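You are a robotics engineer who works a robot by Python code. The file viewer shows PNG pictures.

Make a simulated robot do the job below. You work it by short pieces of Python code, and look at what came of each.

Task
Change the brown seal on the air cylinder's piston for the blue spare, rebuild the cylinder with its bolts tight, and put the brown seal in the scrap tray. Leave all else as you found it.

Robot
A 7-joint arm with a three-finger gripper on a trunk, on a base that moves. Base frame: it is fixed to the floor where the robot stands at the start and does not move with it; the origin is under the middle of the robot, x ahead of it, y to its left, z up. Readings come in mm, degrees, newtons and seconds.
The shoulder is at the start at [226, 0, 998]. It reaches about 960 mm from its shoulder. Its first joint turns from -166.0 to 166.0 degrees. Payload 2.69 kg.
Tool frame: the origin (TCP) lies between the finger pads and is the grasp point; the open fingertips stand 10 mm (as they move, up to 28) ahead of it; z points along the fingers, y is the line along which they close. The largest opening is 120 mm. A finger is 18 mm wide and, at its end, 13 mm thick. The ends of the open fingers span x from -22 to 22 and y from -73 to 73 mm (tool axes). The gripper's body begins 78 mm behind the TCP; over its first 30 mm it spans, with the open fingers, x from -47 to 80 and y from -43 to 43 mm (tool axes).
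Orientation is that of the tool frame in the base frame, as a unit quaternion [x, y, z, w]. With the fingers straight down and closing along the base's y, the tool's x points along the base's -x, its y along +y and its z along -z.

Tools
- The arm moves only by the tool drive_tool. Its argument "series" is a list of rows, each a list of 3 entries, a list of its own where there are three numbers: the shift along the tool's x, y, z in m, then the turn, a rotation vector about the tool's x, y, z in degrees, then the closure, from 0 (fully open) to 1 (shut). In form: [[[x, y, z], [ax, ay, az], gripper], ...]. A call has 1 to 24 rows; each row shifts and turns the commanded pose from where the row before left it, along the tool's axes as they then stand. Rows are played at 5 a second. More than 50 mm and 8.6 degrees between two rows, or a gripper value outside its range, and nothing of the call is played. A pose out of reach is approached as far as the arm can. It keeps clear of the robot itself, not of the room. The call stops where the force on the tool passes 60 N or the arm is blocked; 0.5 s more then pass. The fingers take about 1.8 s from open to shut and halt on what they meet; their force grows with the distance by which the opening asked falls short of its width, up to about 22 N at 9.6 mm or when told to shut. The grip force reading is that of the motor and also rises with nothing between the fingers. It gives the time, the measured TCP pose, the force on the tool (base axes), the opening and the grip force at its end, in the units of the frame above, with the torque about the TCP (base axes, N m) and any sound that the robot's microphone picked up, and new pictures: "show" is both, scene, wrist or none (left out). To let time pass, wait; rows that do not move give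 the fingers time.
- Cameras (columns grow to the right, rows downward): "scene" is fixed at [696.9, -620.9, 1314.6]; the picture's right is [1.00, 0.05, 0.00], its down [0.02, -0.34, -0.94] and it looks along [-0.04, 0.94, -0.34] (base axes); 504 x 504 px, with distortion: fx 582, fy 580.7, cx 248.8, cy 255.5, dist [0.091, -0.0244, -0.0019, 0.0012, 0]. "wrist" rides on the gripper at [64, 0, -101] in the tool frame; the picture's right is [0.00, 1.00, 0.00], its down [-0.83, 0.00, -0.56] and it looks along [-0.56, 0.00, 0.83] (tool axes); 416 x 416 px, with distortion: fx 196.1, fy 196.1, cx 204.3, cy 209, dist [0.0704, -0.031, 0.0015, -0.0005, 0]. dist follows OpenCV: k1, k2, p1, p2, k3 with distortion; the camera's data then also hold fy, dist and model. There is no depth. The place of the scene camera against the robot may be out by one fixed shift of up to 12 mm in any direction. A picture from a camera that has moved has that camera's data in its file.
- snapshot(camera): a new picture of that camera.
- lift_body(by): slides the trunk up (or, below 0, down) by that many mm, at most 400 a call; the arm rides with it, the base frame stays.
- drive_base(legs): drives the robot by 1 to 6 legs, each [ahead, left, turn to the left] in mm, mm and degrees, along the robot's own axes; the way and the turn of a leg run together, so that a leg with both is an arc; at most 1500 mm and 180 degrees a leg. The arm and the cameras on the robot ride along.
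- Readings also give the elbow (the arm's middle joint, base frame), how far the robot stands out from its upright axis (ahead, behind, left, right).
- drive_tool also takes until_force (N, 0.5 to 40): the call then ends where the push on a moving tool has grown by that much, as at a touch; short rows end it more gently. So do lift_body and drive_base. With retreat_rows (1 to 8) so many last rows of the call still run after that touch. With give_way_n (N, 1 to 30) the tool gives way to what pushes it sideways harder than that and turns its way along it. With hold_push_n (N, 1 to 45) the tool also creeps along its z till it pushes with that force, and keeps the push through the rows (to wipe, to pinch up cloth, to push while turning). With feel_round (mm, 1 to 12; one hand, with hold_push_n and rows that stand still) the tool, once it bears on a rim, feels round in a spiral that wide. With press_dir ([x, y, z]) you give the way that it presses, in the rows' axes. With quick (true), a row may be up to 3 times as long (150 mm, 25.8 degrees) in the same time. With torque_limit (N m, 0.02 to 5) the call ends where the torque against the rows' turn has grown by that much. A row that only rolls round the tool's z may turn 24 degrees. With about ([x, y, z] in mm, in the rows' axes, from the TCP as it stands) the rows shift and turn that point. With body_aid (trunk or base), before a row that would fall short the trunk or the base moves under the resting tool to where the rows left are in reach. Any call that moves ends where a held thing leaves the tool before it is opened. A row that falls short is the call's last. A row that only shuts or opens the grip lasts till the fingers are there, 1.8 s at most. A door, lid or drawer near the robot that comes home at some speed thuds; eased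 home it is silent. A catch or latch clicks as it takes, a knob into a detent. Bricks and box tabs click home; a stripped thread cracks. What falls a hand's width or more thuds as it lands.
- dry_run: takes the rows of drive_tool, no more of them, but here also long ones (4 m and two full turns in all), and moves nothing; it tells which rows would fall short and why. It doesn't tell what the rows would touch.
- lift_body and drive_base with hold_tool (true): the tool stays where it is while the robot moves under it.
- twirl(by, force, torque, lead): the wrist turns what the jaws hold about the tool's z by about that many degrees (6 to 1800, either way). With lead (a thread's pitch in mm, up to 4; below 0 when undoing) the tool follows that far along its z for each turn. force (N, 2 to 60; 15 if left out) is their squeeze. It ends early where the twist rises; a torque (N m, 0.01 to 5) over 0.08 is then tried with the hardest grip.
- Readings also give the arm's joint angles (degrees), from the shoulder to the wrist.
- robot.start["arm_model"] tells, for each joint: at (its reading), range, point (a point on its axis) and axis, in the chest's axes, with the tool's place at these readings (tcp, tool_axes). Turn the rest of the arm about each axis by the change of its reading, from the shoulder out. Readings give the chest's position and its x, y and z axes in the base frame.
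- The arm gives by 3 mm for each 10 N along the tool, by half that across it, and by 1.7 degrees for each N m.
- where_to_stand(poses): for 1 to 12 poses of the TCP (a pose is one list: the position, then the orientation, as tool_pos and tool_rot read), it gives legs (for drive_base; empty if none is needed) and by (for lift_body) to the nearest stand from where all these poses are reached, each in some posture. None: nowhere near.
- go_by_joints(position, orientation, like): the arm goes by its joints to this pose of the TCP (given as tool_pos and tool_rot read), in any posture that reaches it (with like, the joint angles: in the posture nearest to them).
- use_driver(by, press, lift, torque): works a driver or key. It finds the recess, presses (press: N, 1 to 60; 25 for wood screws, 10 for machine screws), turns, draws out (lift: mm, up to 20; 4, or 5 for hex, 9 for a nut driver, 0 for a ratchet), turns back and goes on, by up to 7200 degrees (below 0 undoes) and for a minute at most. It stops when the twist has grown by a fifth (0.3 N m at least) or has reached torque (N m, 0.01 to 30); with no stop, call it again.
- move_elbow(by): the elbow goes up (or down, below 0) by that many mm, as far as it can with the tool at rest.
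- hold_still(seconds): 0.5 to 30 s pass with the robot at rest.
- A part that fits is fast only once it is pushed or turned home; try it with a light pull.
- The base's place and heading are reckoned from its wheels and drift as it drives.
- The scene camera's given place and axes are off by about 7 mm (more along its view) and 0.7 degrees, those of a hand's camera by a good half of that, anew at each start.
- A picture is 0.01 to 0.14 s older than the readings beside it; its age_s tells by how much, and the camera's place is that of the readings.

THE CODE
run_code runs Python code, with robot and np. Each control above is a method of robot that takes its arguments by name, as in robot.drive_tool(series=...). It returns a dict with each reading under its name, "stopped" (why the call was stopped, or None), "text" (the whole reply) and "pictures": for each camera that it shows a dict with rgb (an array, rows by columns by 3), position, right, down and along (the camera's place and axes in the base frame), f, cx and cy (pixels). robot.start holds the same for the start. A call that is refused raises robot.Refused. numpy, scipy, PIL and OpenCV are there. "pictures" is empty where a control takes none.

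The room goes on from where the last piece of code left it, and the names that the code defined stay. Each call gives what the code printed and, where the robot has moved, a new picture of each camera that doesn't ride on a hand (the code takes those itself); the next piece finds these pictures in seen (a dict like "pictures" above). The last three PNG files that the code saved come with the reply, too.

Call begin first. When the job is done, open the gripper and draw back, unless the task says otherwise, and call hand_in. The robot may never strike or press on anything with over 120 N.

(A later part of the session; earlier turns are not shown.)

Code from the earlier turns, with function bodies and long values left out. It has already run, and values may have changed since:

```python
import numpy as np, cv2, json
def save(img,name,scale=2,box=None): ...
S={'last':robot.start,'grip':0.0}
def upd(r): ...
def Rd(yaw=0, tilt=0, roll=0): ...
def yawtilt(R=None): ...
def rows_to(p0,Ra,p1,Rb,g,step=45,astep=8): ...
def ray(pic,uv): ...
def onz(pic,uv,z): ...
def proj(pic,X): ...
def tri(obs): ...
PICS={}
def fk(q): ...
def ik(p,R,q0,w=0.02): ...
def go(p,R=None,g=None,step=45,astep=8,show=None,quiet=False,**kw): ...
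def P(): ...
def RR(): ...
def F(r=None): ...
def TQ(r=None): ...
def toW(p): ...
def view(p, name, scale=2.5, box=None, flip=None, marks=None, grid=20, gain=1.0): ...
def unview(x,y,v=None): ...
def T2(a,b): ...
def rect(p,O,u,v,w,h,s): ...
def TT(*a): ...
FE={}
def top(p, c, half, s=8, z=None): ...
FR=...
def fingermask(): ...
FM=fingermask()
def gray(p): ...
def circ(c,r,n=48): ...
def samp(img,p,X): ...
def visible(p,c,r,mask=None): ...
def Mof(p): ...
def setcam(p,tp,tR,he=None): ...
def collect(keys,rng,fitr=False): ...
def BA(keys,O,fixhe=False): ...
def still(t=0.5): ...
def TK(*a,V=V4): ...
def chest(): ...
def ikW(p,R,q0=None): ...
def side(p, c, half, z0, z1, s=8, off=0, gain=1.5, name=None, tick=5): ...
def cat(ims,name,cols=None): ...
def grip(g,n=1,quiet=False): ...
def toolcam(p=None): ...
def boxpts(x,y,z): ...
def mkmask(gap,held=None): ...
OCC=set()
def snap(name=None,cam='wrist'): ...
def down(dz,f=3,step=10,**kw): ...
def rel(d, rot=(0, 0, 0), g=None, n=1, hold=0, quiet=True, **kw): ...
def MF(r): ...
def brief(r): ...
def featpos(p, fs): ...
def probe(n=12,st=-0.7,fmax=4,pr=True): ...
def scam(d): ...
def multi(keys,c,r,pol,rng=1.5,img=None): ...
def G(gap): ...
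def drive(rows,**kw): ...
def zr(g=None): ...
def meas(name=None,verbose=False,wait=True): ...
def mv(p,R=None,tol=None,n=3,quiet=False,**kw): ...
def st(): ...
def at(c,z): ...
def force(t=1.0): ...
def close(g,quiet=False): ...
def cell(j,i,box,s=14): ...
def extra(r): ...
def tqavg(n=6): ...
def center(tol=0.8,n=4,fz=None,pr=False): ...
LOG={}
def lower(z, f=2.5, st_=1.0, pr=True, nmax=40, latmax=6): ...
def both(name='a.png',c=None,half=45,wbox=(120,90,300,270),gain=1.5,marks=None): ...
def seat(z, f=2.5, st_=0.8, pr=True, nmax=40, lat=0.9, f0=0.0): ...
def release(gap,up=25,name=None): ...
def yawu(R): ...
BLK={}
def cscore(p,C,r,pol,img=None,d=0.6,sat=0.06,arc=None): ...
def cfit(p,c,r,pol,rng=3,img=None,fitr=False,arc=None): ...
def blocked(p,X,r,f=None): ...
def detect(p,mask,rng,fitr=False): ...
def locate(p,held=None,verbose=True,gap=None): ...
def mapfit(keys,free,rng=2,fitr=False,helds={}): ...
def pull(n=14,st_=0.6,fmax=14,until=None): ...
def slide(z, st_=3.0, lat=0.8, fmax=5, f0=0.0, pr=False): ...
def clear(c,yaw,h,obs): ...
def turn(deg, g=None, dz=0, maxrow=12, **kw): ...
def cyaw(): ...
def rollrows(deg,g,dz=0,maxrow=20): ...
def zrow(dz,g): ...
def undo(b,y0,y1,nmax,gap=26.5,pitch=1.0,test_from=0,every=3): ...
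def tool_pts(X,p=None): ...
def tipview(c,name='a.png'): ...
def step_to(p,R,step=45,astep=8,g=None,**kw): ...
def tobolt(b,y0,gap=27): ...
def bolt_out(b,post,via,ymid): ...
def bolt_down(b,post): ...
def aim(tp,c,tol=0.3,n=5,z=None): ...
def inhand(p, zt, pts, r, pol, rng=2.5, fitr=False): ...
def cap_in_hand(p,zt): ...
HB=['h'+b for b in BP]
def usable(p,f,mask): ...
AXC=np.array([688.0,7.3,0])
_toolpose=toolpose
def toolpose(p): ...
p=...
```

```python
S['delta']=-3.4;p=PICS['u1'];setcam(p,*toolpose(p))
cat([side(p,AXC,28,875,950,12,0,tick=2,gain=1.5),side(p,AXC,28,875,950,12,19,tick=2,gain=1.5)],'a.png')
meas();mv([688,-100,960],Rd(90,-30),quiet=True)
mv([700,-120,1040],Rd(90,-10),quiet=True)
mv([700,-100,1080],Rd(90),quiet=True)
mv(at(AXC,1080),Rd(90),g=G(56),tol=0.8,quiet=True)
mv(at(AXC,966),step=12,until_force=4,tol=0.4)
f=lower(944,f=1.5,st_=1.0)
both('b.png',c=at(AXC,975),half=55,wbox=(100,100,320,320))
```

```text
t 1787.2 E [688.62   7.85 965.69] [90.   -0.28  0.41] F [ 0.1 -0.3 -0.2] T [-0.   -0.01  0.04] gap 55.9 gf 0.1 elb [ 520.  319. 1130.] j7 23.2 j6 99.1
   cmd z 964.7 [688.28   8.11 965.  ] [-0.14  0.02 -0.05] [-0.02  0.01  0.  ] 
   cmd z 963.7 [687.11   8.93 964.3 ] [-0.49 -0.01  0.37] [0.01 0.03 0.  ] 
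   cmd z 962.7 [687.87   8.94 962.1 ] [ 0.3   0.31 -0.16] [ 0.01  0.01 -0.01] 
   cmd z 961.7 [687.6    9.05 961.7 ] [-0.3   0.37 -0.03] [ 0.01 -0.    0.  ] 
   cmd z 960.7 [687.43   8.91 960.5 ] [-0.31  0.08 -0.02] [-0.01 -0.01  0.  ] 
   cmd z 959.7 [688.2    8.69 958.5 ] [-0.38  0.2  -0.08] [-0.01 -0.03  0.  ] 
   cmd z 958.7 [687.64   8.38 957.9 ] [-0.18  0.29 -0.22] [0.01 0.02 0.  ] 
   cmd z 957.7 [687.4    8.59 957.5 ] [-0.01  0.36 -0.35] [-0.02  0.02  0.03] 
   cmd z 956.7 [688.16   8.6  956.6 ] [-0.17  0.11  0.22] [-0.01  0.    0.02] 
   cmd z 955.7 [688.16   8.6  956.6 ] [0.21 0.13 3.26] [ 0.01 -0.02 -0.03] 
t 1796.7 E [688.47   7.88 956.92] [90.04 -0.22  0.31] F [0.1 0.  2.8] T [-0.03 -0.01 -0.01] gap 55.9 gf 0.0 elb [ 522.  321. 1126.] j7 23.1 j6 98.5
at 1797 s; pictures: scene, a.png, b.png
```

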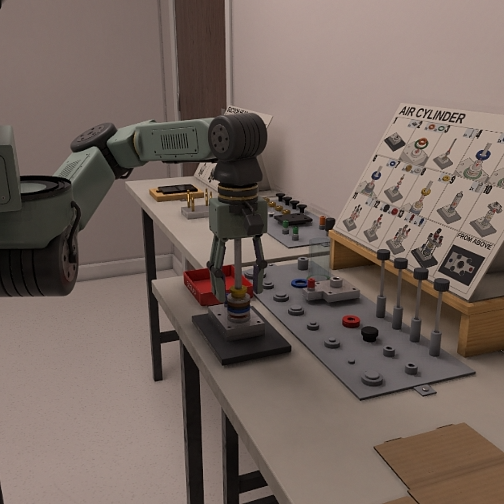

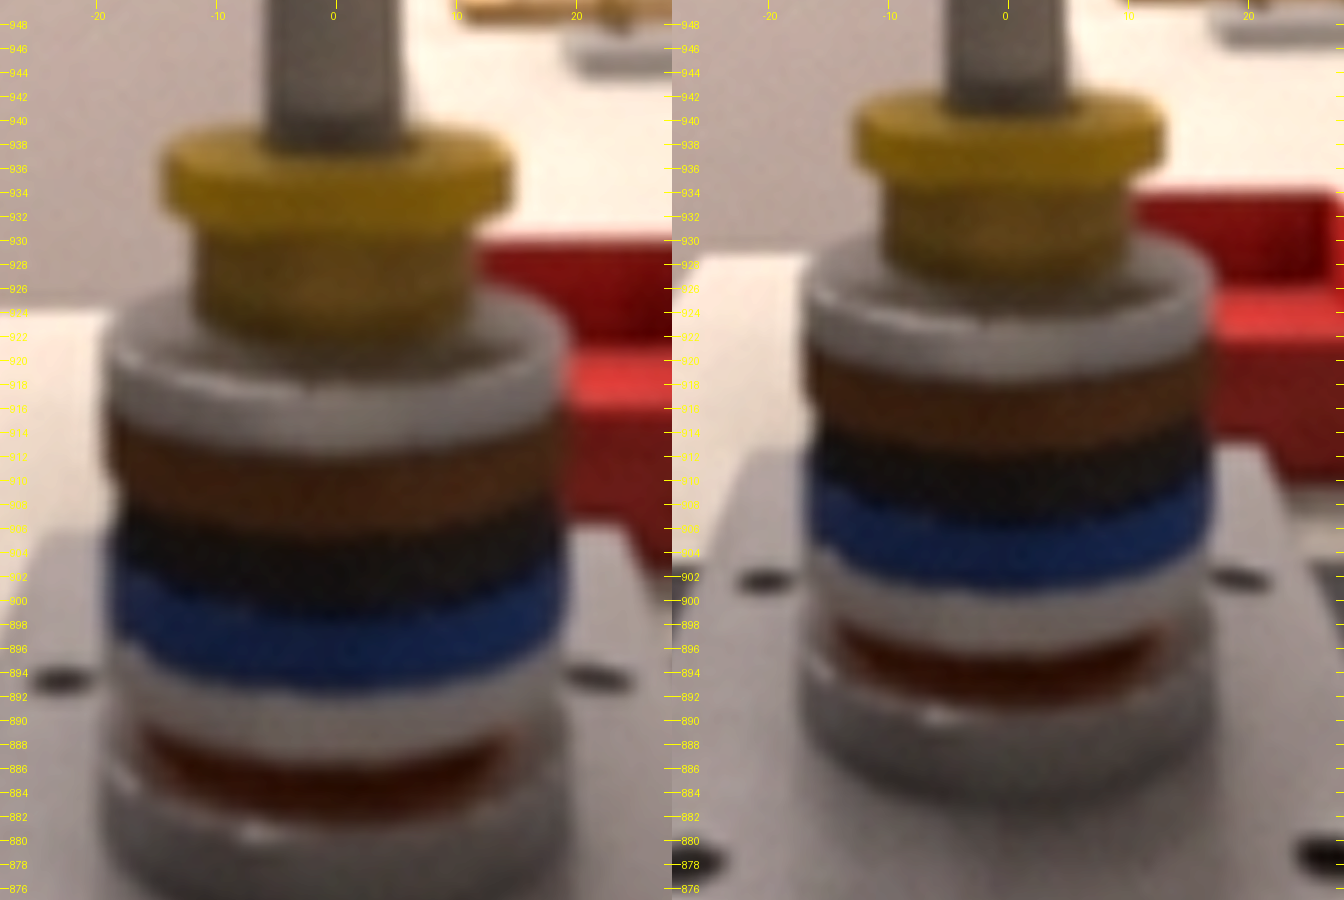

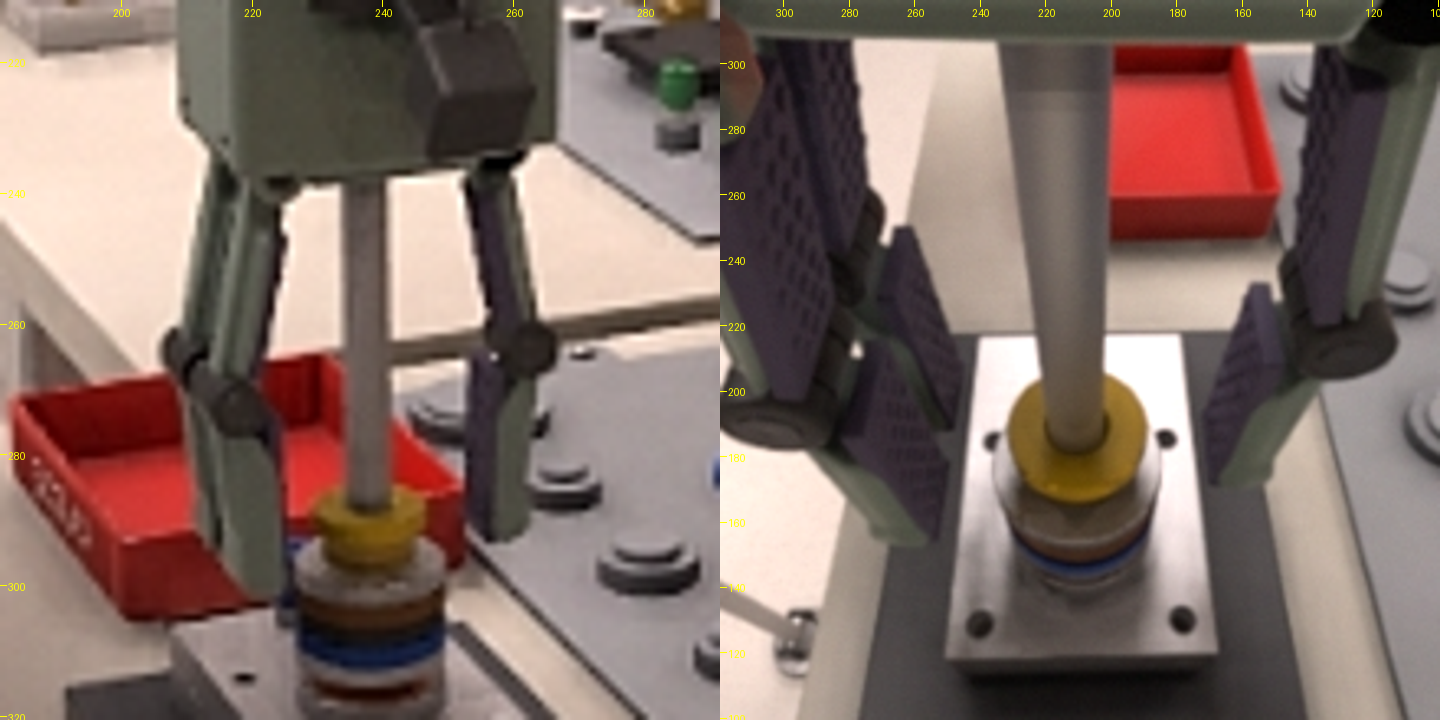

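```python
mv(at(AXC,964.5),Rd(90),g=G(40),tol=0.3)
close(G(33));close(G(22));S['held']=(15,25,35)
print(center(pr=True,fz=0));meas('yel_grasp',True);LOG['yel']=dict(pick=S['E'][0].copy())
for i in range(5):
    r=rel([0,0,1.0],hold=3);f=MF(r);print('  ',P(),f,TQ(),r['finger_gap'],extra(r) or '')
    if f[2]<-1.5:break
meas();st();both(c=at(AXC,925),half=30,wbox=(130,100,290,260))
```

```text
t 1801.0 E [688.73   7.64 964.32] [90.02  0.35 -0.39] F [ 0.1 -0.3  0.2] T [-0.01  0.01  0.02] gap 40.0 gf 0.0 elb [ 519.  323. 1128.] j7 23.3 j6 98.6
t 1802.5 P [688.4   7.8 963.3] ypr [90.   0.3 -0.3] F [-0.   0.1  0.2] T [ 0.02 -0.03 -0.01] gap 33.1 gf 0.1 elb [ 519.  323. 1128.] j [-71, 102, 65, 133, 64, 99, 23]  
t 1804.2 P [688.4   7.8 963.3] ypr [90.   0.3 -0.3] F [-0.2  0.2 -0.2] T [0.02 0.01 0.  ] gap 29.3 gf 13.4 elb [ 519.  323. 1128.] j [-71, 102, 65, 133, 64, 99, 23]  
  c [-0.22  0.12  0.25] [ 0.01 -0.    0.  ]
[-0.22  0.12  0.25]
loc [688.69   7.68 964.39] [90.04  0.36 -0.38] corr [0.19 0.16 0.57] [('D', 0.05), ('E', 0.11), ('F', 0.17), ('hbNR', 0.1), ('hbFR', 0.19)]
   [689.22   8.26 964.9 ] [0.06 0.25 0.21] [ 0.01  0.06 -0.03] 29.3 
   [689.07   7.67 967.  ] [ 0.03 -0.37  0.17] [-0.01  0.01  0.01] 29.3 
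   [687.92   7.51 967.8 ] [-0.    0.23  0.06] [0.03 0.01 0.01] 29.3 
   [687.98   7.91 967.6 ] [-0.43  0.35 -0.03] [-0.04 -0.01 -0.01] 29.3 
   [688.35   8.52 969.4 ] [ 0.01  0.35 -0.12] [-0.01  0.03  0.  ] 29.3 
t 1810.6 E [688.73   7.62 969.45] [90.06  0.32 -0.37] F [ 0.1 -0.1  0.1] T [ 0.01 -0.    0.03] gap 29.3 gf 13.3 elb [ 520.  322. 1129.] j7 23.4 j6 98.9
at 1811 s; pictures: scene, a.png
```

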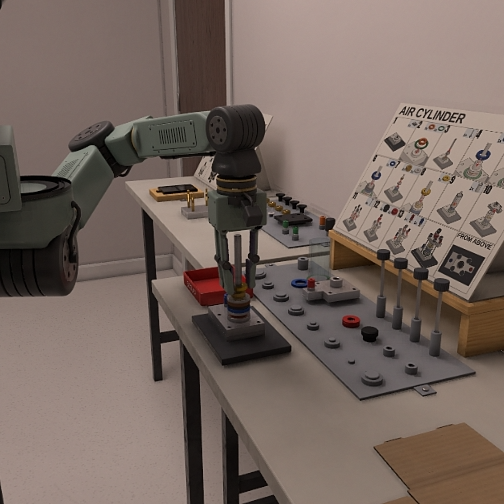

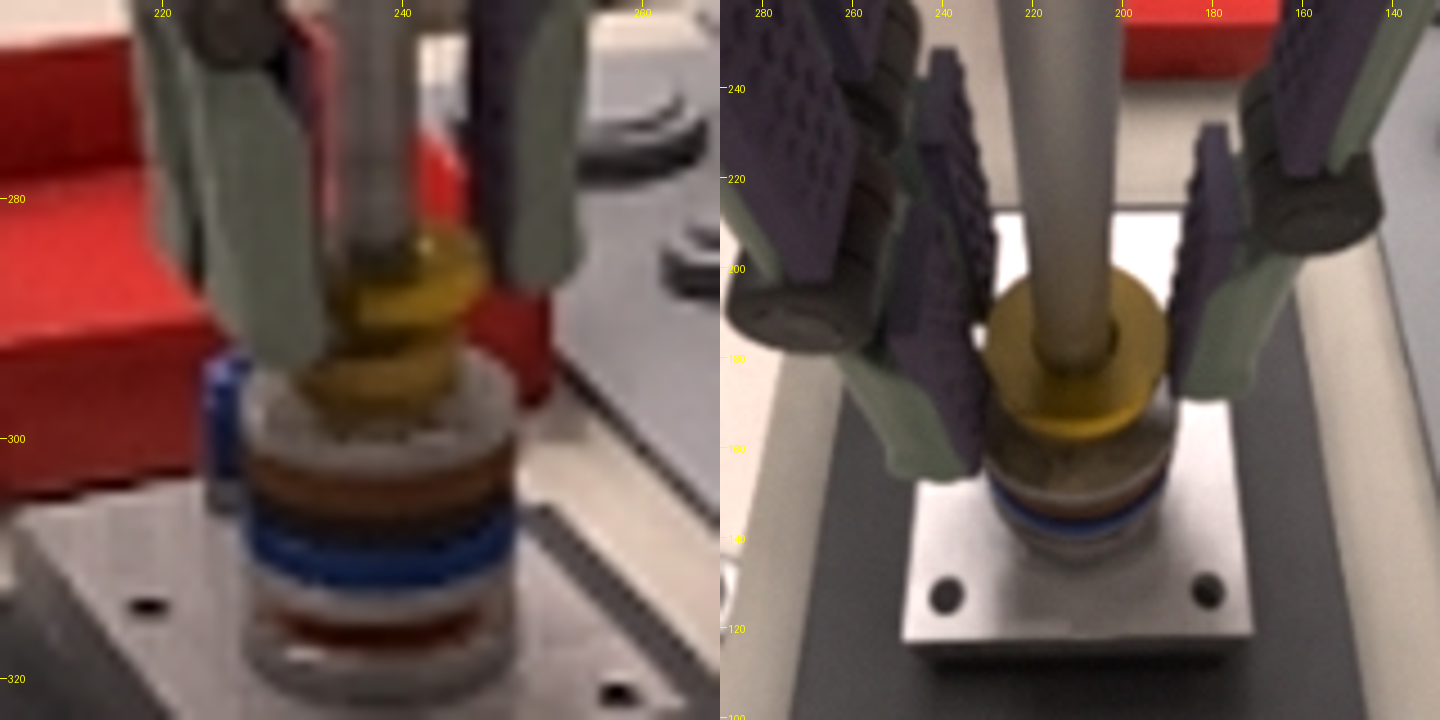

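```python
def carry_to(f,zhover,yaw=90,zhigh=1085,tp=(0,0.3,30)):
    mv(at(S['E'][0],zhigh),quiet=True)
    mv(at(FE[f],zhigh-20),Rd(yaw),quiet=True)
    mv(at(FE[f],zhover+30),Rd(yaw),tol=0.6,quiet=True);OCC.add(f)
    mv(at(FE[f],zhover),Rd(yaw),quiet=True);aim(tp,FE[f],z=zhover)
ok=slide(1072,st_=4,lat=0.6,fmax=1.5)
if ok:
    del BLK['yel'];BLK['nut']=(AXC,11.5,922,933)
    carry_to('E',899)
    f=seat(882,f=2,st_=1.0)
    both(c=at(FE['E'],865),half=30,wbox=(130,100,290,260))
```

```text
worst [ 0.41  0.38 -0.4 ] t 1834.5 E [ 687.84    8.21 1072.18] [90.01  0.36 -0.37] F [ 0.1 -0.4  0. ] T [ 0.01  0.02 -0.02] gap 29.3 gf 13.9 elb [ 516.  304. 1180.] j7 25.2 j6 107.1
aim err [0.26 1.02] z 869.3 nf 3 [90.08 -0.13 -0.26]
   cmd [818.77 -13.1  898.26] z 897.5 F [-0.02 -0.08 -0.25] 
   cmd [818.77 -13.1  897.26] z 897.8 F [-0.25 -0.05  0.07] 
   cmd [818.77 -13.1  896.26] z 894.9 F [-0.19 -0.24  0.1 ] 
   cmd [818.77 -13.1  895.26] z 893.5 F [ 0.12 -0.06  0.27] 
   cmd [818.77 -13.1  894.26] z 892.3 F [-0.23 -0.16  0.35] 
   cmd [818.77 -13.1  893.26] z 891.9 F [-0.15 -0.69  1.5 ] 
   cmd [818.77 -13.1  892.26] z 890.5 F [-0.01 -0.58  0.67] 
   cmd [818.77 -13.1  891.26] z 890.4 F [-2.47 -1.07  2.53] 
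   cmd [818.36 -13.28 891.26] z 890.5 F [-0.6  -0.6   0.36] 
   cmd [818.36 -13.28 890.26] z 890.5 F [ 1.82 -1.03  2.46] 
   cmd [818.66 -13.45 890.26] z 890.4 F [ 0.81 -0.12  2.69] 
   cmd [818.66 -13.45 890.26] z 890.4 F [ 0.32 -0.3   2.68] 
t 1860.1 E [818.6  -13.56 890.6 ] [90.02 -0.09 -0.21] F [ 1.  -0.5  3. ] T [-0.04 -0.02 -0.01] gap 29.3 gf 13.6 elb [ 605.  278. 1097.] j7 31.3 j6 93.3
at 1860 s; pictures: scene, a.png
```

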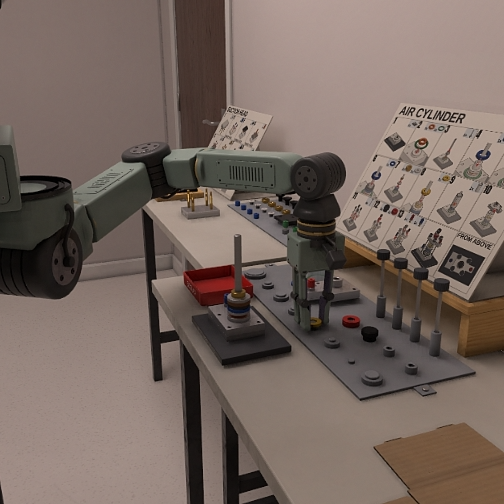

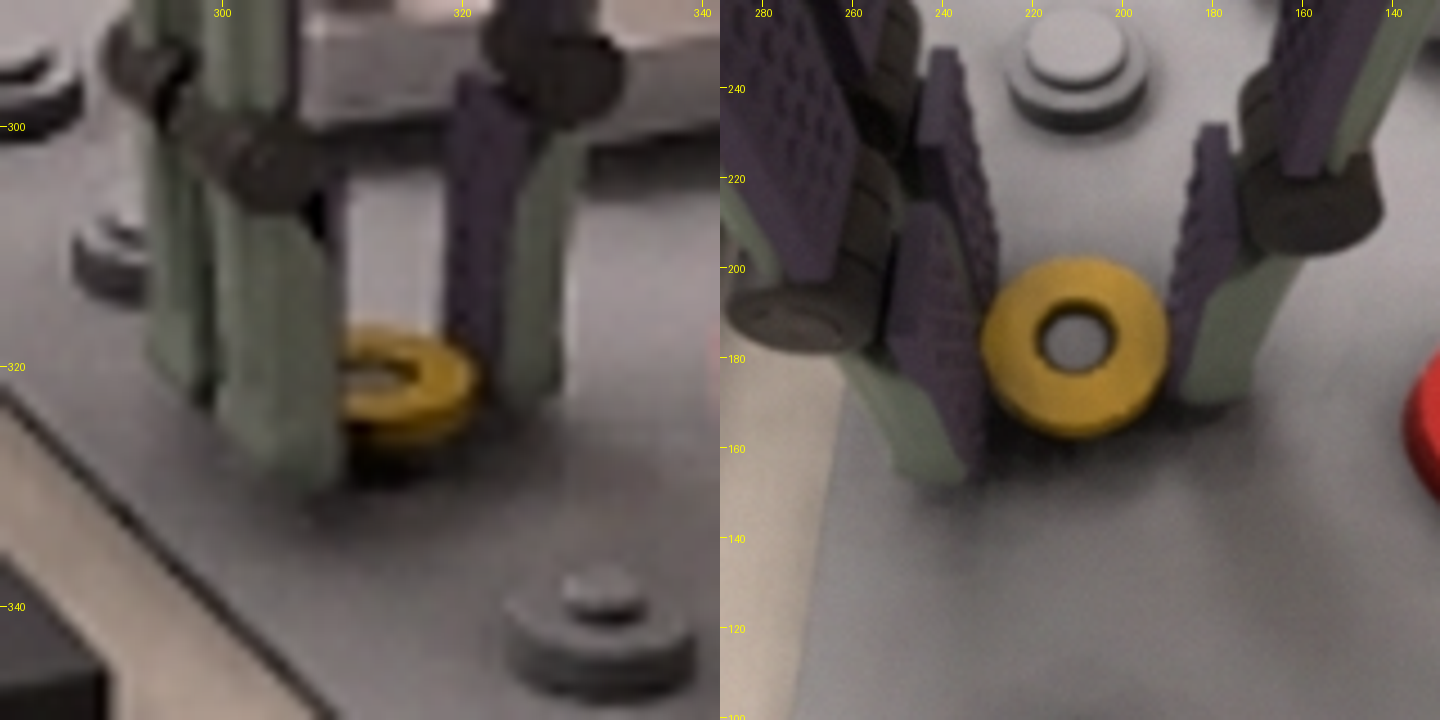

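```python
def aim(tp,c,tol=0.3,n=8,z=None,gain=0.6):
    for i in range(n):
        X=tool_pts(tp);e=at(c,0)-at(X,0)
        if z is not None: e[2]=z-S['E'][0][2]
        if np.hypot(*e[:2])<tol and abs(e[2])<0.5: break
        rel(e*(0.9 if np.linalg.norm(e)>1.5 else gain));meas()
    X=tool_pts(tp);print('aim err',(X-at(c,X[2]))[:2],'z',round(X[2],1),'it',i,'nf',S['pic']['nf'],np.round(yawtilt(S['E'][1]),2))
print(release(40,30,'yel')[0]);BLK['yel']=(FE['E'],15,850,864)
mv(at(FE['E'],1080),quiet=True)
mv(at(AXC,1080),Rd(90),g=G(34),tol=0.8,quiet=True)
mv(at(AXC,975),step=12,until_force=4,quiet=True)
mv(at(AXC,960),step=5,until_force=4,quiet=True);aim([0,0.4,30],AXC,z=959.8)
close(G(27));close(1.0);S['held']=(12,22,36)
print(center(pr=True,fz=0));meas('nut_grasp',True);LOG['nut']=dict(pick=S['E'][0].copy())
for i in range(6):
    r=rel([0,0,0.8],hold=3);f=MF(r);print('  ',P(),f,TQ(),r['finger_gap'],extra(r) or '')
    if f[2]<-4:break
meas();st();both(c=at(AXC,915),half=30,wbox=(130,100,290,260))
```

```text
[818.64 -13.5  890.65]
aim err [-0.59  0.22] z 929.9 it 7 nf 3 [90.06 -0.02  0.27]
t 1888.1 P [687.3   6.8 958.5] ypr [90.   0.2 -0.3] F [-0.2  0.2 -0.1] T [-0.   -0.03  0.  ] gap 27.3 gf 0.0 elb [ 516.  324. 1122.] j [-70, 102, 66, 133, 64, 98, 23]  
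t 1889.8 P [687.3   6.8 958.5] ypr [90.   0.2 -0.3] F [0.2 0.  0.2] T [-0.    0.02 -0.02] gap 23.0 gf 22.2 elb [ 516.  324. 1122.] j [-70, 102, 66, 133, 64, 98, 23]  
  c [0.42 0.18 0.01] [-0.01  0.05  0.02]
[0.42 0.18 0.01]
loc [687.53   6.94 959.45] [90.08  0.22 -0.2 ] corr [-0.53  0.54  0.08] [('F', 0.14), ('hbNR', 0.06), ('hbFR', 0.17)]
   [687.29   6.79 958.9 ] [-0.31 -0.02 -0.24] [-0.01  0.    0.01] 23.0 
   [688.67   5.45 960.9 ] [-1.07  0.05  0.03] [-0.    0.07  0.  ] 23.0 
   [688.9    8.28 961.9 ] [-0.71 -0.63 -1.87] [-0.03  0.08  0.01] 23.0 
   [688.86   8.19 962.2 ] [-0.84 -0.18 -1.99] [-0.    0.07  0.  ] 23.0 
   [687.92   7.51 962.1 ] [-0.84  0.24 -2.26] [-0.04  0.04  0.01] 23.0 
   [687.    7.9 963.7] [-0.28 -0.02 -1.94] [-0.03  0.03  0.02] 23.0 
t 1897.1 E [688.33   7.17 963.35] [90.06  0.19 -0.17] F [-0.1 -0.2 -2.1] T [0.01 0.06 0.  ] gap 23.0 gf 21.8 elb [ 522.  317. 1126.] j7 23.1 j6 98.7
at 1897 s; pictures: scene, a.png
```

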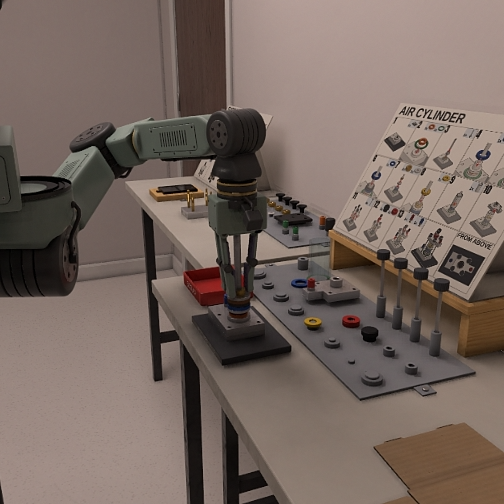

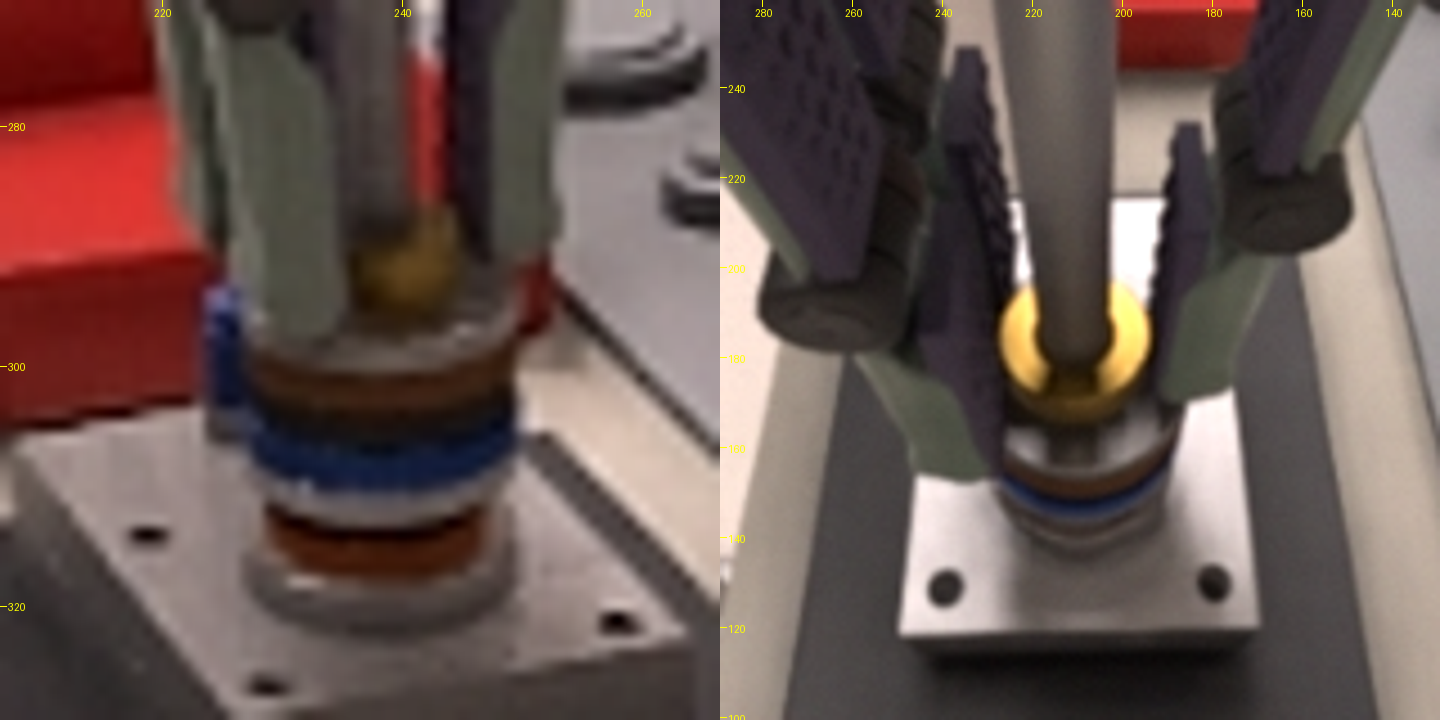

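```python
print(tqavg(8))
for d in([-0.4,0,0],[0.4,0,0],[0.4,0,0],[-0.4,0,0],[0,0.4,0],[0,-0.4,0],[0,-0.4,0],[0,0.4,0]):
    rel(d,hold=1);a,t=tqavg(5);print(d,a,np.round(t*1000))
meas();st()
p=S['pic'];q=snap(None,'scene')
cat([view(p,None,12,(185,150,240,210),gain=1.3),side(q,AXC,28,875,950,9.6,10,tick=2,gain=1.6)],'a.png')
```

```text
(array([-0.16,  0.05, -1.67]), array([0.01, 0.03, 0.  ]))
[-0.4, 0, 0] [-0.29  0.06 -1.98] [-10.  17.  14.]
[0.4, 0, 0] [-0.36  0.02 -1.58] [-19.  32.   6.]
[0.4, 0, 0] [-0.24  0.09 -1.76] [-2. 20. 10.]
[-0.4, 0, 0] [-0.17 -0.08 -1.93] [-3. 19.  0.]
[0, 0.4, 0] [-0.25 -0.02 -1.89] [ 2. 21.  2.]
[0, -0.4, 0] [-0.15 -0.16 -1.91] [11. 15. -6.]
[0, -0.4, 0] [-0.05 -0.08 -1.75] [11.  6.  2.]
[0, 0.4, 0] [-0.2  -0.12 -1.95] [-4. 32. 16.]
t 1916.0 E [688.37   7.17 963.76] [90.06  0.19 -0.18] F [ 0.  -0.1 -1.8] T [0.01 0.05 0.  ] gap 23.0 gf 21.7 elb [ 522.  317. 1126.] j7 23.1 j6 98.7
at 1916 s; pictures: scene, a.png
```

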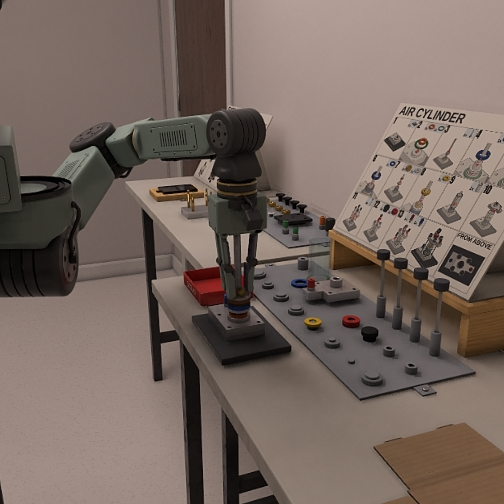

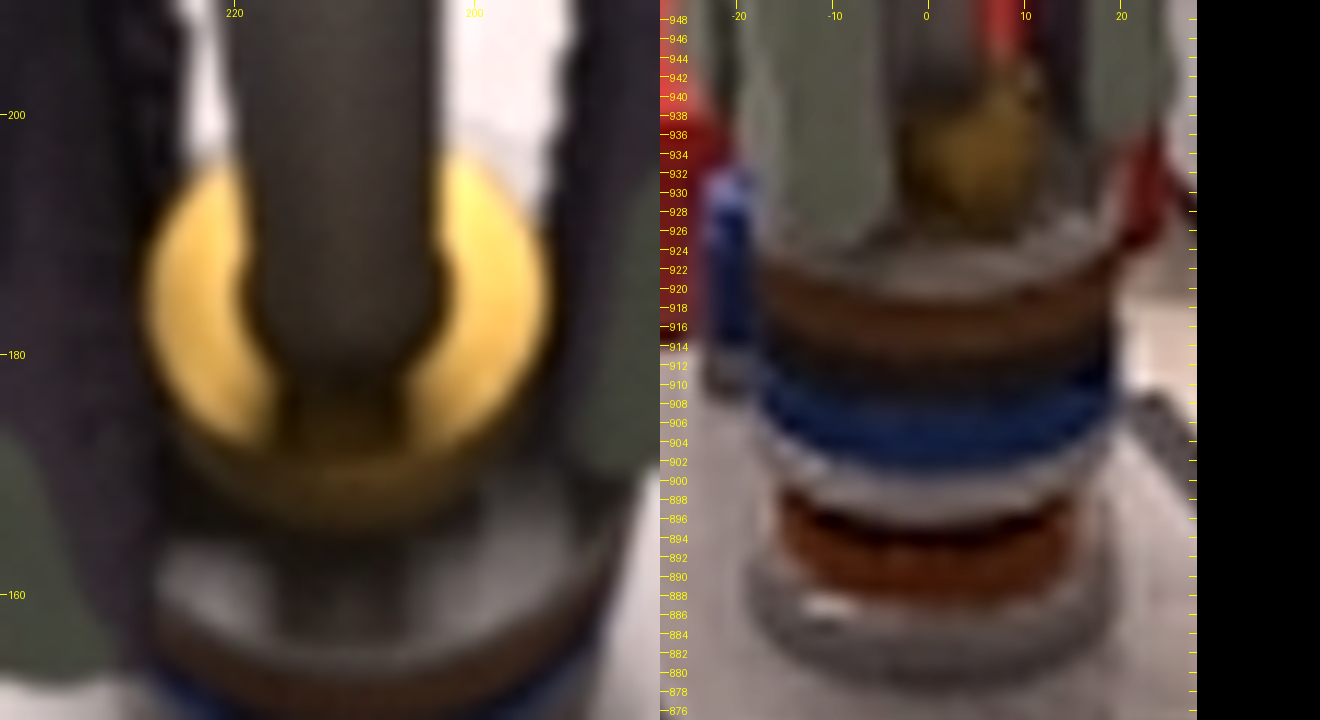

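```python
f=seat(955,f=6.5,st_=0.7,f0=-1.8,pr=False)
print('pressed',tqavg(6))
ims=[side(snap(None,'scene'),AXC,28,875,950,7,10,tick=5,gain=1.8)]
for d in(1,1,1,2,5,10,30,30,30,30,30):
    r=turn(d);a,t=tqavg(5);print(round(cyaw()),a,np.round(t*1000),r['finger_gap'],extra(r))
    if np.hypot(*a[:2])>2.5: center(tol=1.0,n=2)
meas();st()
ims.append(side(snap(None,'scene'),AXC,28,875,950,7,10,tick=5,gain=1.8));cat(ims,'a.png')
```

```text
t 1927.3 E [688.12   7.24 959.32] [90.12  0.21 -0.21] F [ 0.1 -0.2  5.4] T [-0.01  0.08  0.  ] gap 23.0 gf 22.1 elb [ 518.  320. 1125.] j7 23.0 j6 98.4
pressed (array([0.05, 0.31, 4.99]), array([ 0.01,  0.04, -0.01]))
91 [ 0.06 -0.05  5.5 ] [16. 23.  8.] 23.0 []
92 [ 0.15 -0.39  4.99] [-19.  47.  16.] 23.0 []
93 [ 0.12 -0.5   5.2 ] [-15.  41.  12.] 23.0 []
95 [ 0.01 -0.42  5.25] [-28.  42.  -2.] 23.0 []
100 [-0.09 -0.01  5.22] [ 1. 43. 12.] 23.0 []
110 [-0.24  0.48  4.8 ] [ 24.  31. -10.] 23.0 []
140 [-0.23  0.43  5.28] [13.  5. -4.] 23.0 []
170 [-0.37  0.19  5.08] [-16.  18.   6.] 23.0 []
200 [-0.16  0.07  2.76] [ 7. -5. -8.] 23.0 []
230 [-1.95  0.34  2.98] [23. 90. -6.] 23.0 []
260 [-0.86 -1.07  2.9 ] [-48.  29.  18.] 23.0 []
t 1958.0 E [688.14   8.18 959.41] [-99.54   0.06   0.  ] F [-0.5 -1.1  2.9] T [-0.    0.02  0.02] gap 23.0 gf 21.8 elb [ 498.  314. 1173.] j7 -143.1 j6 90.3
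at 1958 s; pictures: scene, a.png
```

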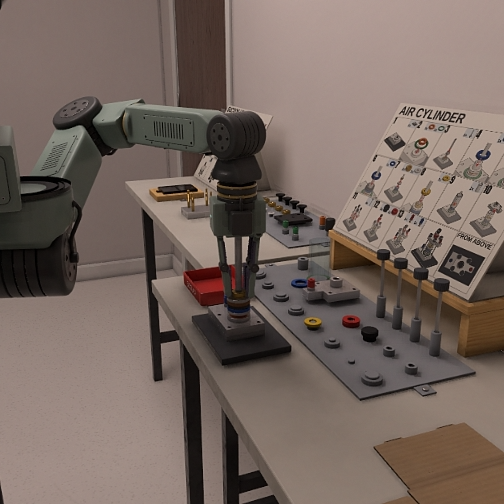

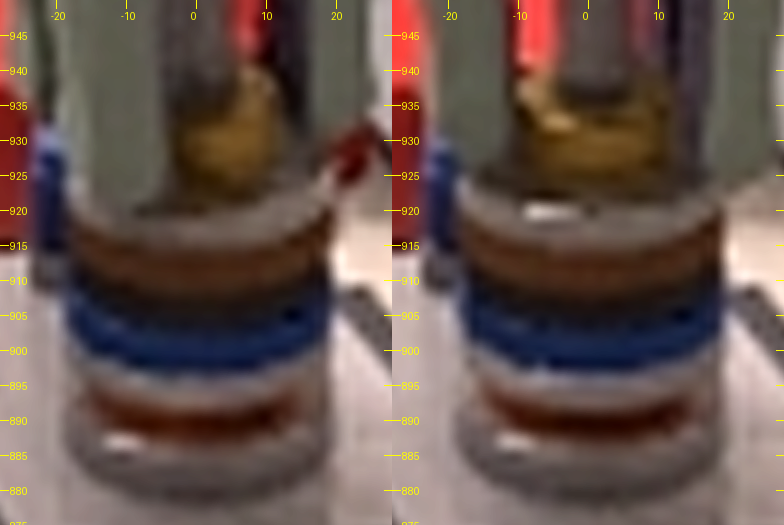

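```python
center(tol=0.8,n=4,fz=15,pr=False);center(tol=0.8,n=5,fz=15,pr=True)
meas();st()
for lim in(0.03,0.05,0.08,0.12,0.18):
    y0=yawu(RR());r=drive([[[0,0,0],[0,0,2.0],1.0]]*10,torque_limit=lim);print(lim,'turned',round(yawu(RR())-y0,1),MF(r),TQ(),r['stopped'])
    r=drive([zr()]*3)
    if not r['stopped'] and abs(yawu(RR())-y0)>18: break
meas();st()
```

```text
c [-0.61  0.29 11.75] [-0.02  0.03  0.01]
  c [-0.62  0.43 13.91] [0.03 0.03 0.01]
t 1965.9 E [687.9    7.42 956.82] [-99.5    0.24   0.08] F [-0.8  0.5 14.1] T [ 0.01  0.05 -0.02] gap 23.0 gf 22.4 elb [ 497.  312. 1178.] j7 -143.3 j6 89.9
0.03 turned -0.1 [-2.68  1.36  3.3 ] [ 0.05  0.09 -0.03] stopped in row 2: the torque grew by the amount asked; the commanded pose is now the measured one
0.05 turned -4.5 [-1.01  0.43 -0.1 ] [-0.01  0.02  0.03] stopped in row 3: the torque grew by the amount asked; the commanded pose is now the measured one
0.08 turned -19.8 [ 0.46 -0.2  -0.1 ] [-0.01 -0.01  0.04] None
t 1973.5 E [688.56   7.87 957.3 ] [-123.88   -0.11    0.23] F [-0.3  0.  -0. ] T [-0.   -0.01 -0.01] gap 23.0 gf 21.9 elb [ 508.  317. 1150.] j7 -121.0 j6 94.0
at 1974 s; pictures: scene
```

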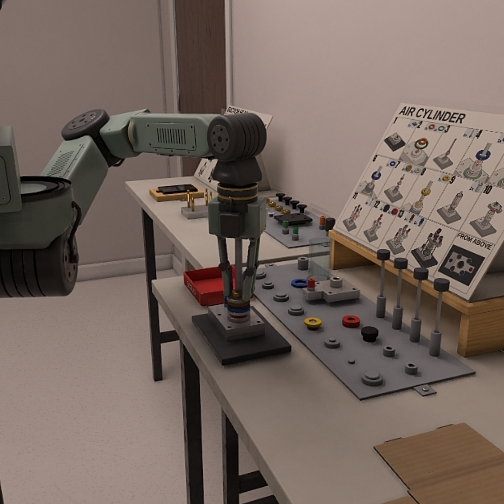

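```python
pa=S['pic']
S['grip']=G(34);drive([zr()]);drive([zr()]*2);S['held']=None;meas()
mv(at(AXC,975),quiet=True);mv(at(AXC,975),Rd(90),quiet=True)
mv(at(AXC,1078),step=20,quiet=True)
mv([690,-100,1078],g=0,quiet=True)
mv([690,-110,1020],Rd(90,-18),quiet=True)
mv([688,-100,960],Rd(90,-30),quiet=True)
mv([688,-50,950],Rd(90,-30),step=12,until_force=4,quiet=True)
mv([688,-30,918],Rd(90,-38),step=10,until_force=4,quiet=True);meas('u2',True)
p=PICS['u2']
cat([side(PICS['u1'],AXC,24,880,945,13,15,tick=2,gain=1.5),side(p,AXC,24,880,945,13,15,tick=2,gain=1.5)],'a.png')
cat([view(x,None,8,(180,140,245,220),gain=1.3) for x in(PICS['nut_grasp'],pa)],'b.png')
```

```text
loc [688.1  -32.01 918.44] [89.92  0.14 37.86] corr [0. 0. 0.] []
at 1993 s; pictures: scene, a.png, b.png
```

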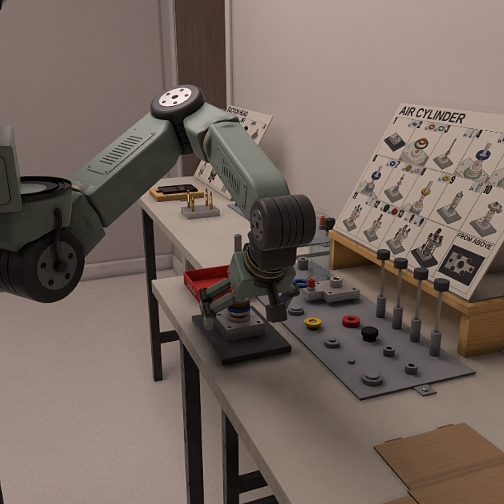

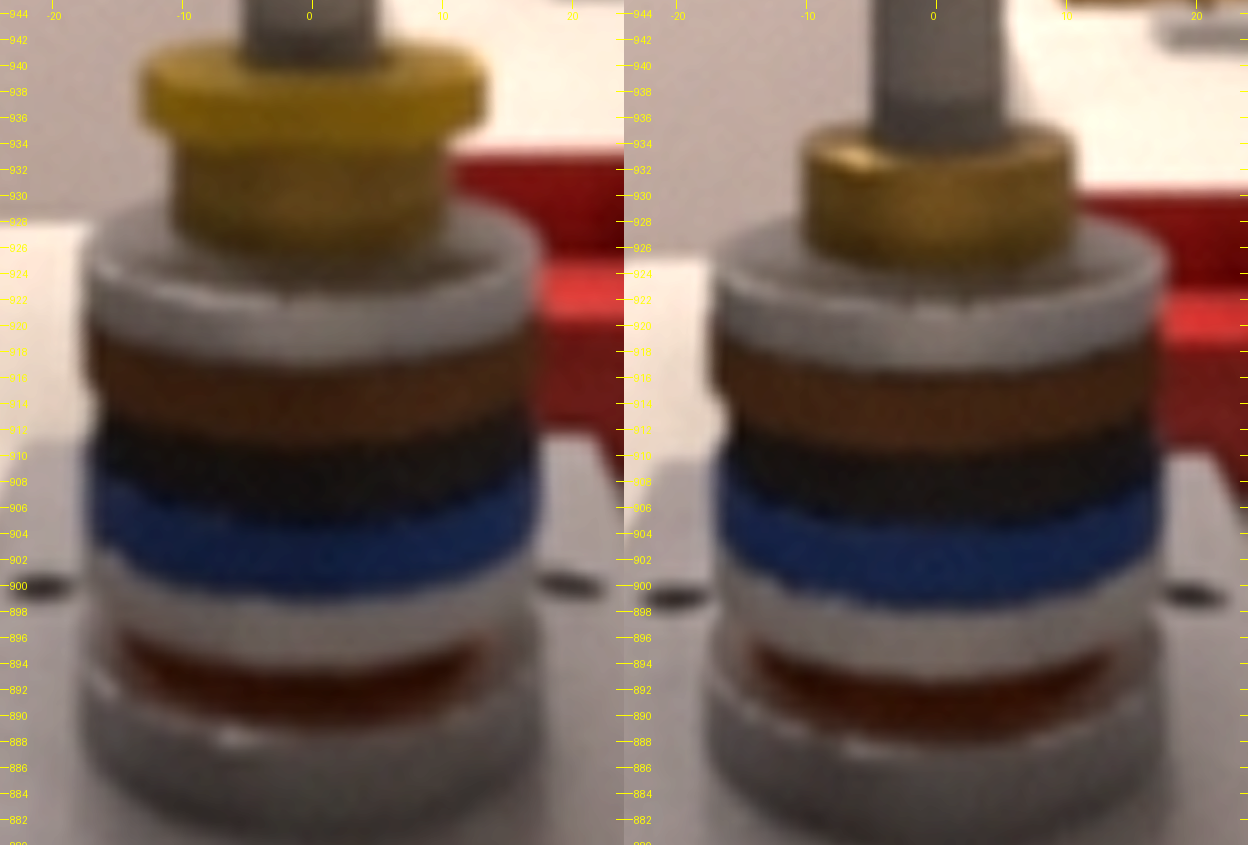

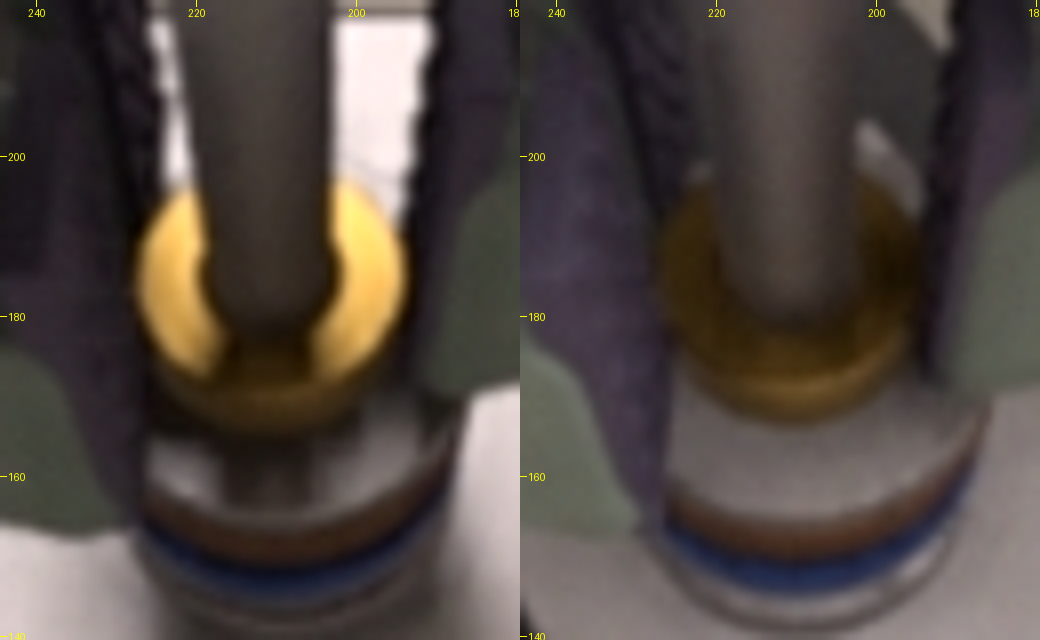

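```python
def from_side():
    mv([688,-100,960],Rd(90,-30),quiet=True)
    mv([695,-115,1040],Rd(90,-12),quiet=True)
    mv([692,-100,1082],Rd(90),quiet=True)
from_side()
mv(at(AXC,1080),Rd(40),g=G(32),tol=0.8,quiet=True)
mv(at(AXC,975),step=12,until_force=4,quiet=True)
mv(at(AXC,961),step=5,until_force=4,quiet=True);aim([0,0,30],AXC,z=960.3,tol=0.4)
tot=146
for i in range(9):
    close(1.0,True);r=turn(200,dz=0.55,maxrow=20);tot+=200;f1=MF(r);ex=extra(r)
    r=rel([0,0,2.5],hold=5);f2=MF(r);ex+=extra(r)
    print(tot,f1,'pull',f2,r['finger_gap'],ex or '')
    if f2[2]>-1.0:
        r=rel([0,0,2.0],hold=5);f3=MF(r);print('  further',f3)
        if f3[2]>-1.0: break
        rel([0,0,-2.0])
    rel([0,0,-2.5],hold=2)
    S['grip']=G(32);drive([zr()]);turn(-200,maxrow=20);meas()
    mv(at(AXC,S['E'][0][2]),Rd(40),quiet=True)
meas();st();both(c=at(AXC,915),half=30,wbox=(130,100,290,260))
```

```text
aim err [-0.28 -0.36] z 930.1 it 7 nf 3 [39.86 -0.06 -0.03]
346 [-1.47  0.27  0.14] pull [-0.66  0.17 -1.83] 23.0 
546 [-0.18 -0.62  0.07] pull [ 0.21 -0.34 -1.66] 22.8 
746 [-0.09 -0.48 -0.19] pull [-0.25 -0.57 -2.14] 22.8 
946 [-0.27 -0.05  0.5 ] pull [-0.26 -0.14 -1.85] 9.9 
1146 [ 0.02  0.19 -0.12] pull [ 0.23  0.08 -1.88] 10.0 
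1346 [0.28 0.04 0.01] pull [ 0.12 -0.13 -1.86] 9.8 
1546 [-0.1  -0.2   0.17] pull [-0.16  1.21 -1.83] 10.2 
1746 [0.18 0.45 0.4 ] pull [-0.09 -0.05 -1.69] 10.5 
1946 [-0.29  0.03  0.03] pull [-0.12  0.03 -1.68] 10.2 
t 2118.8 E [687.74   7.42 970.11] [39.66 -0.   -0.03] F [0.2 0.3 0. ] T [-0.05  0.01  0.  ] gap 32.4 gf 0.0 elb [ 512.  318. 1139.] j7 74.5 j6 97.7
at 2119 s; pictures: scene, a.png
```

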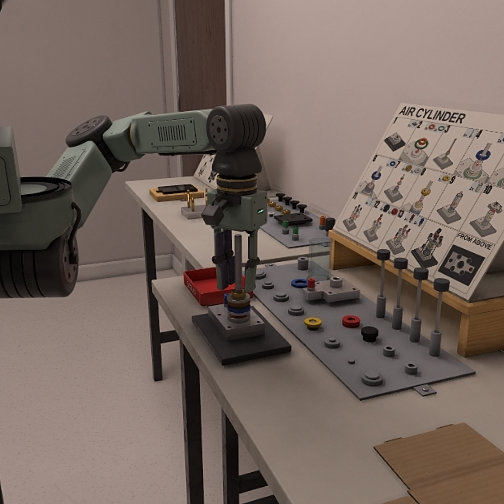

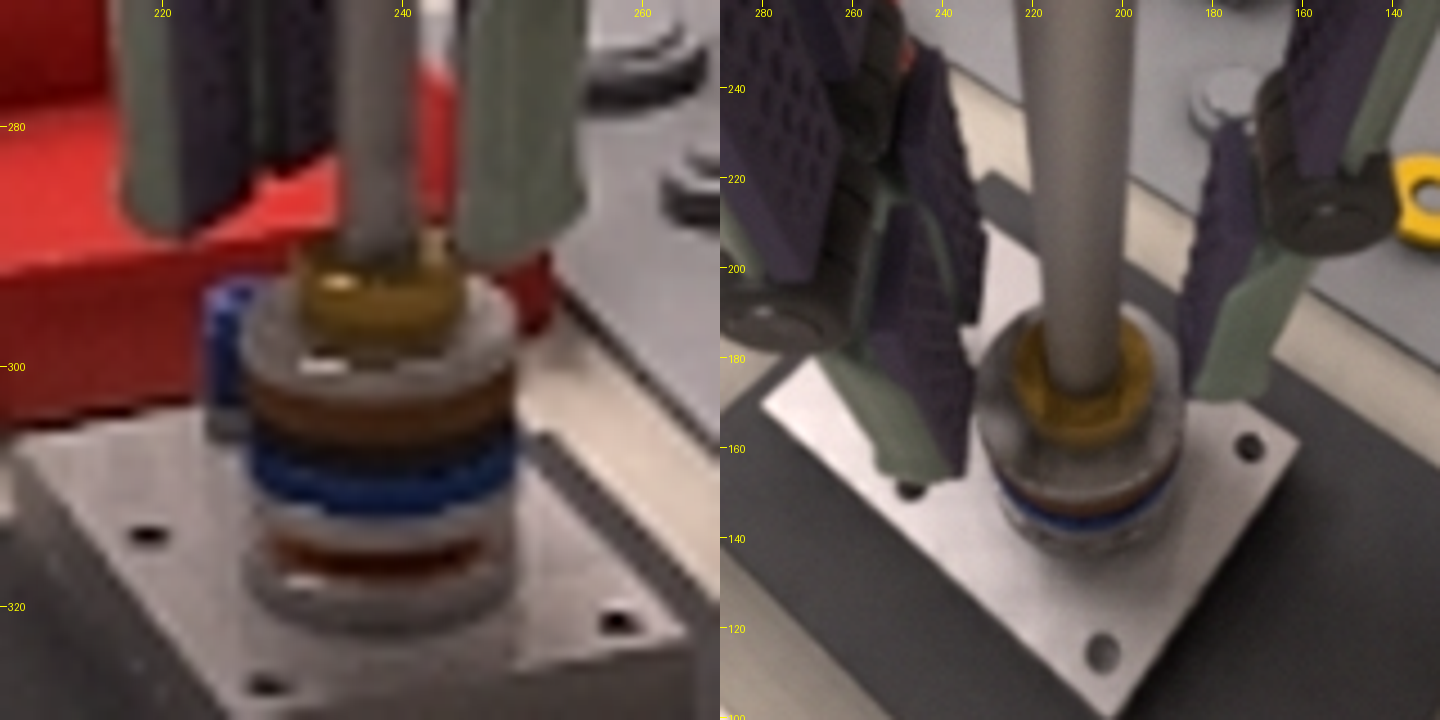

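```python
def to_side(name):
    mv(at(AXC,max(975,S['E'][0][2])),quiet=True);mv(at(AXC,S['E'][0][2]),Rd(90),quiet=True)
    mv(at(AXC,1078),step=20,quiet=True)
    mv([690,-100,1078],g=0,quiet=True)
    mv([690,-110,1020],Rd(90,-18),quiet=True)
    mv([688,-100,960],Rd(90,-30),quiet=True)
    mv([688,-50,950],Rd(90,-30),step=12,until_force=4,quiet=True)
    mv([688,-32,918],Rd(90,-38),step=10,until_force=4,quiet=True);meas(name,True)
to_side('u3')
cat([side(PICS[k],AXC,24,880,945,13,15,tick=2,gain=1.5) for k in('u2','u3')],'a.png')
```

```text
loc [689.88 -32.29 919.29] [90.09  0.13 37.8 ] corr [0. 0. 0.] []
at 2135 s; pictures: scene, a.png
```

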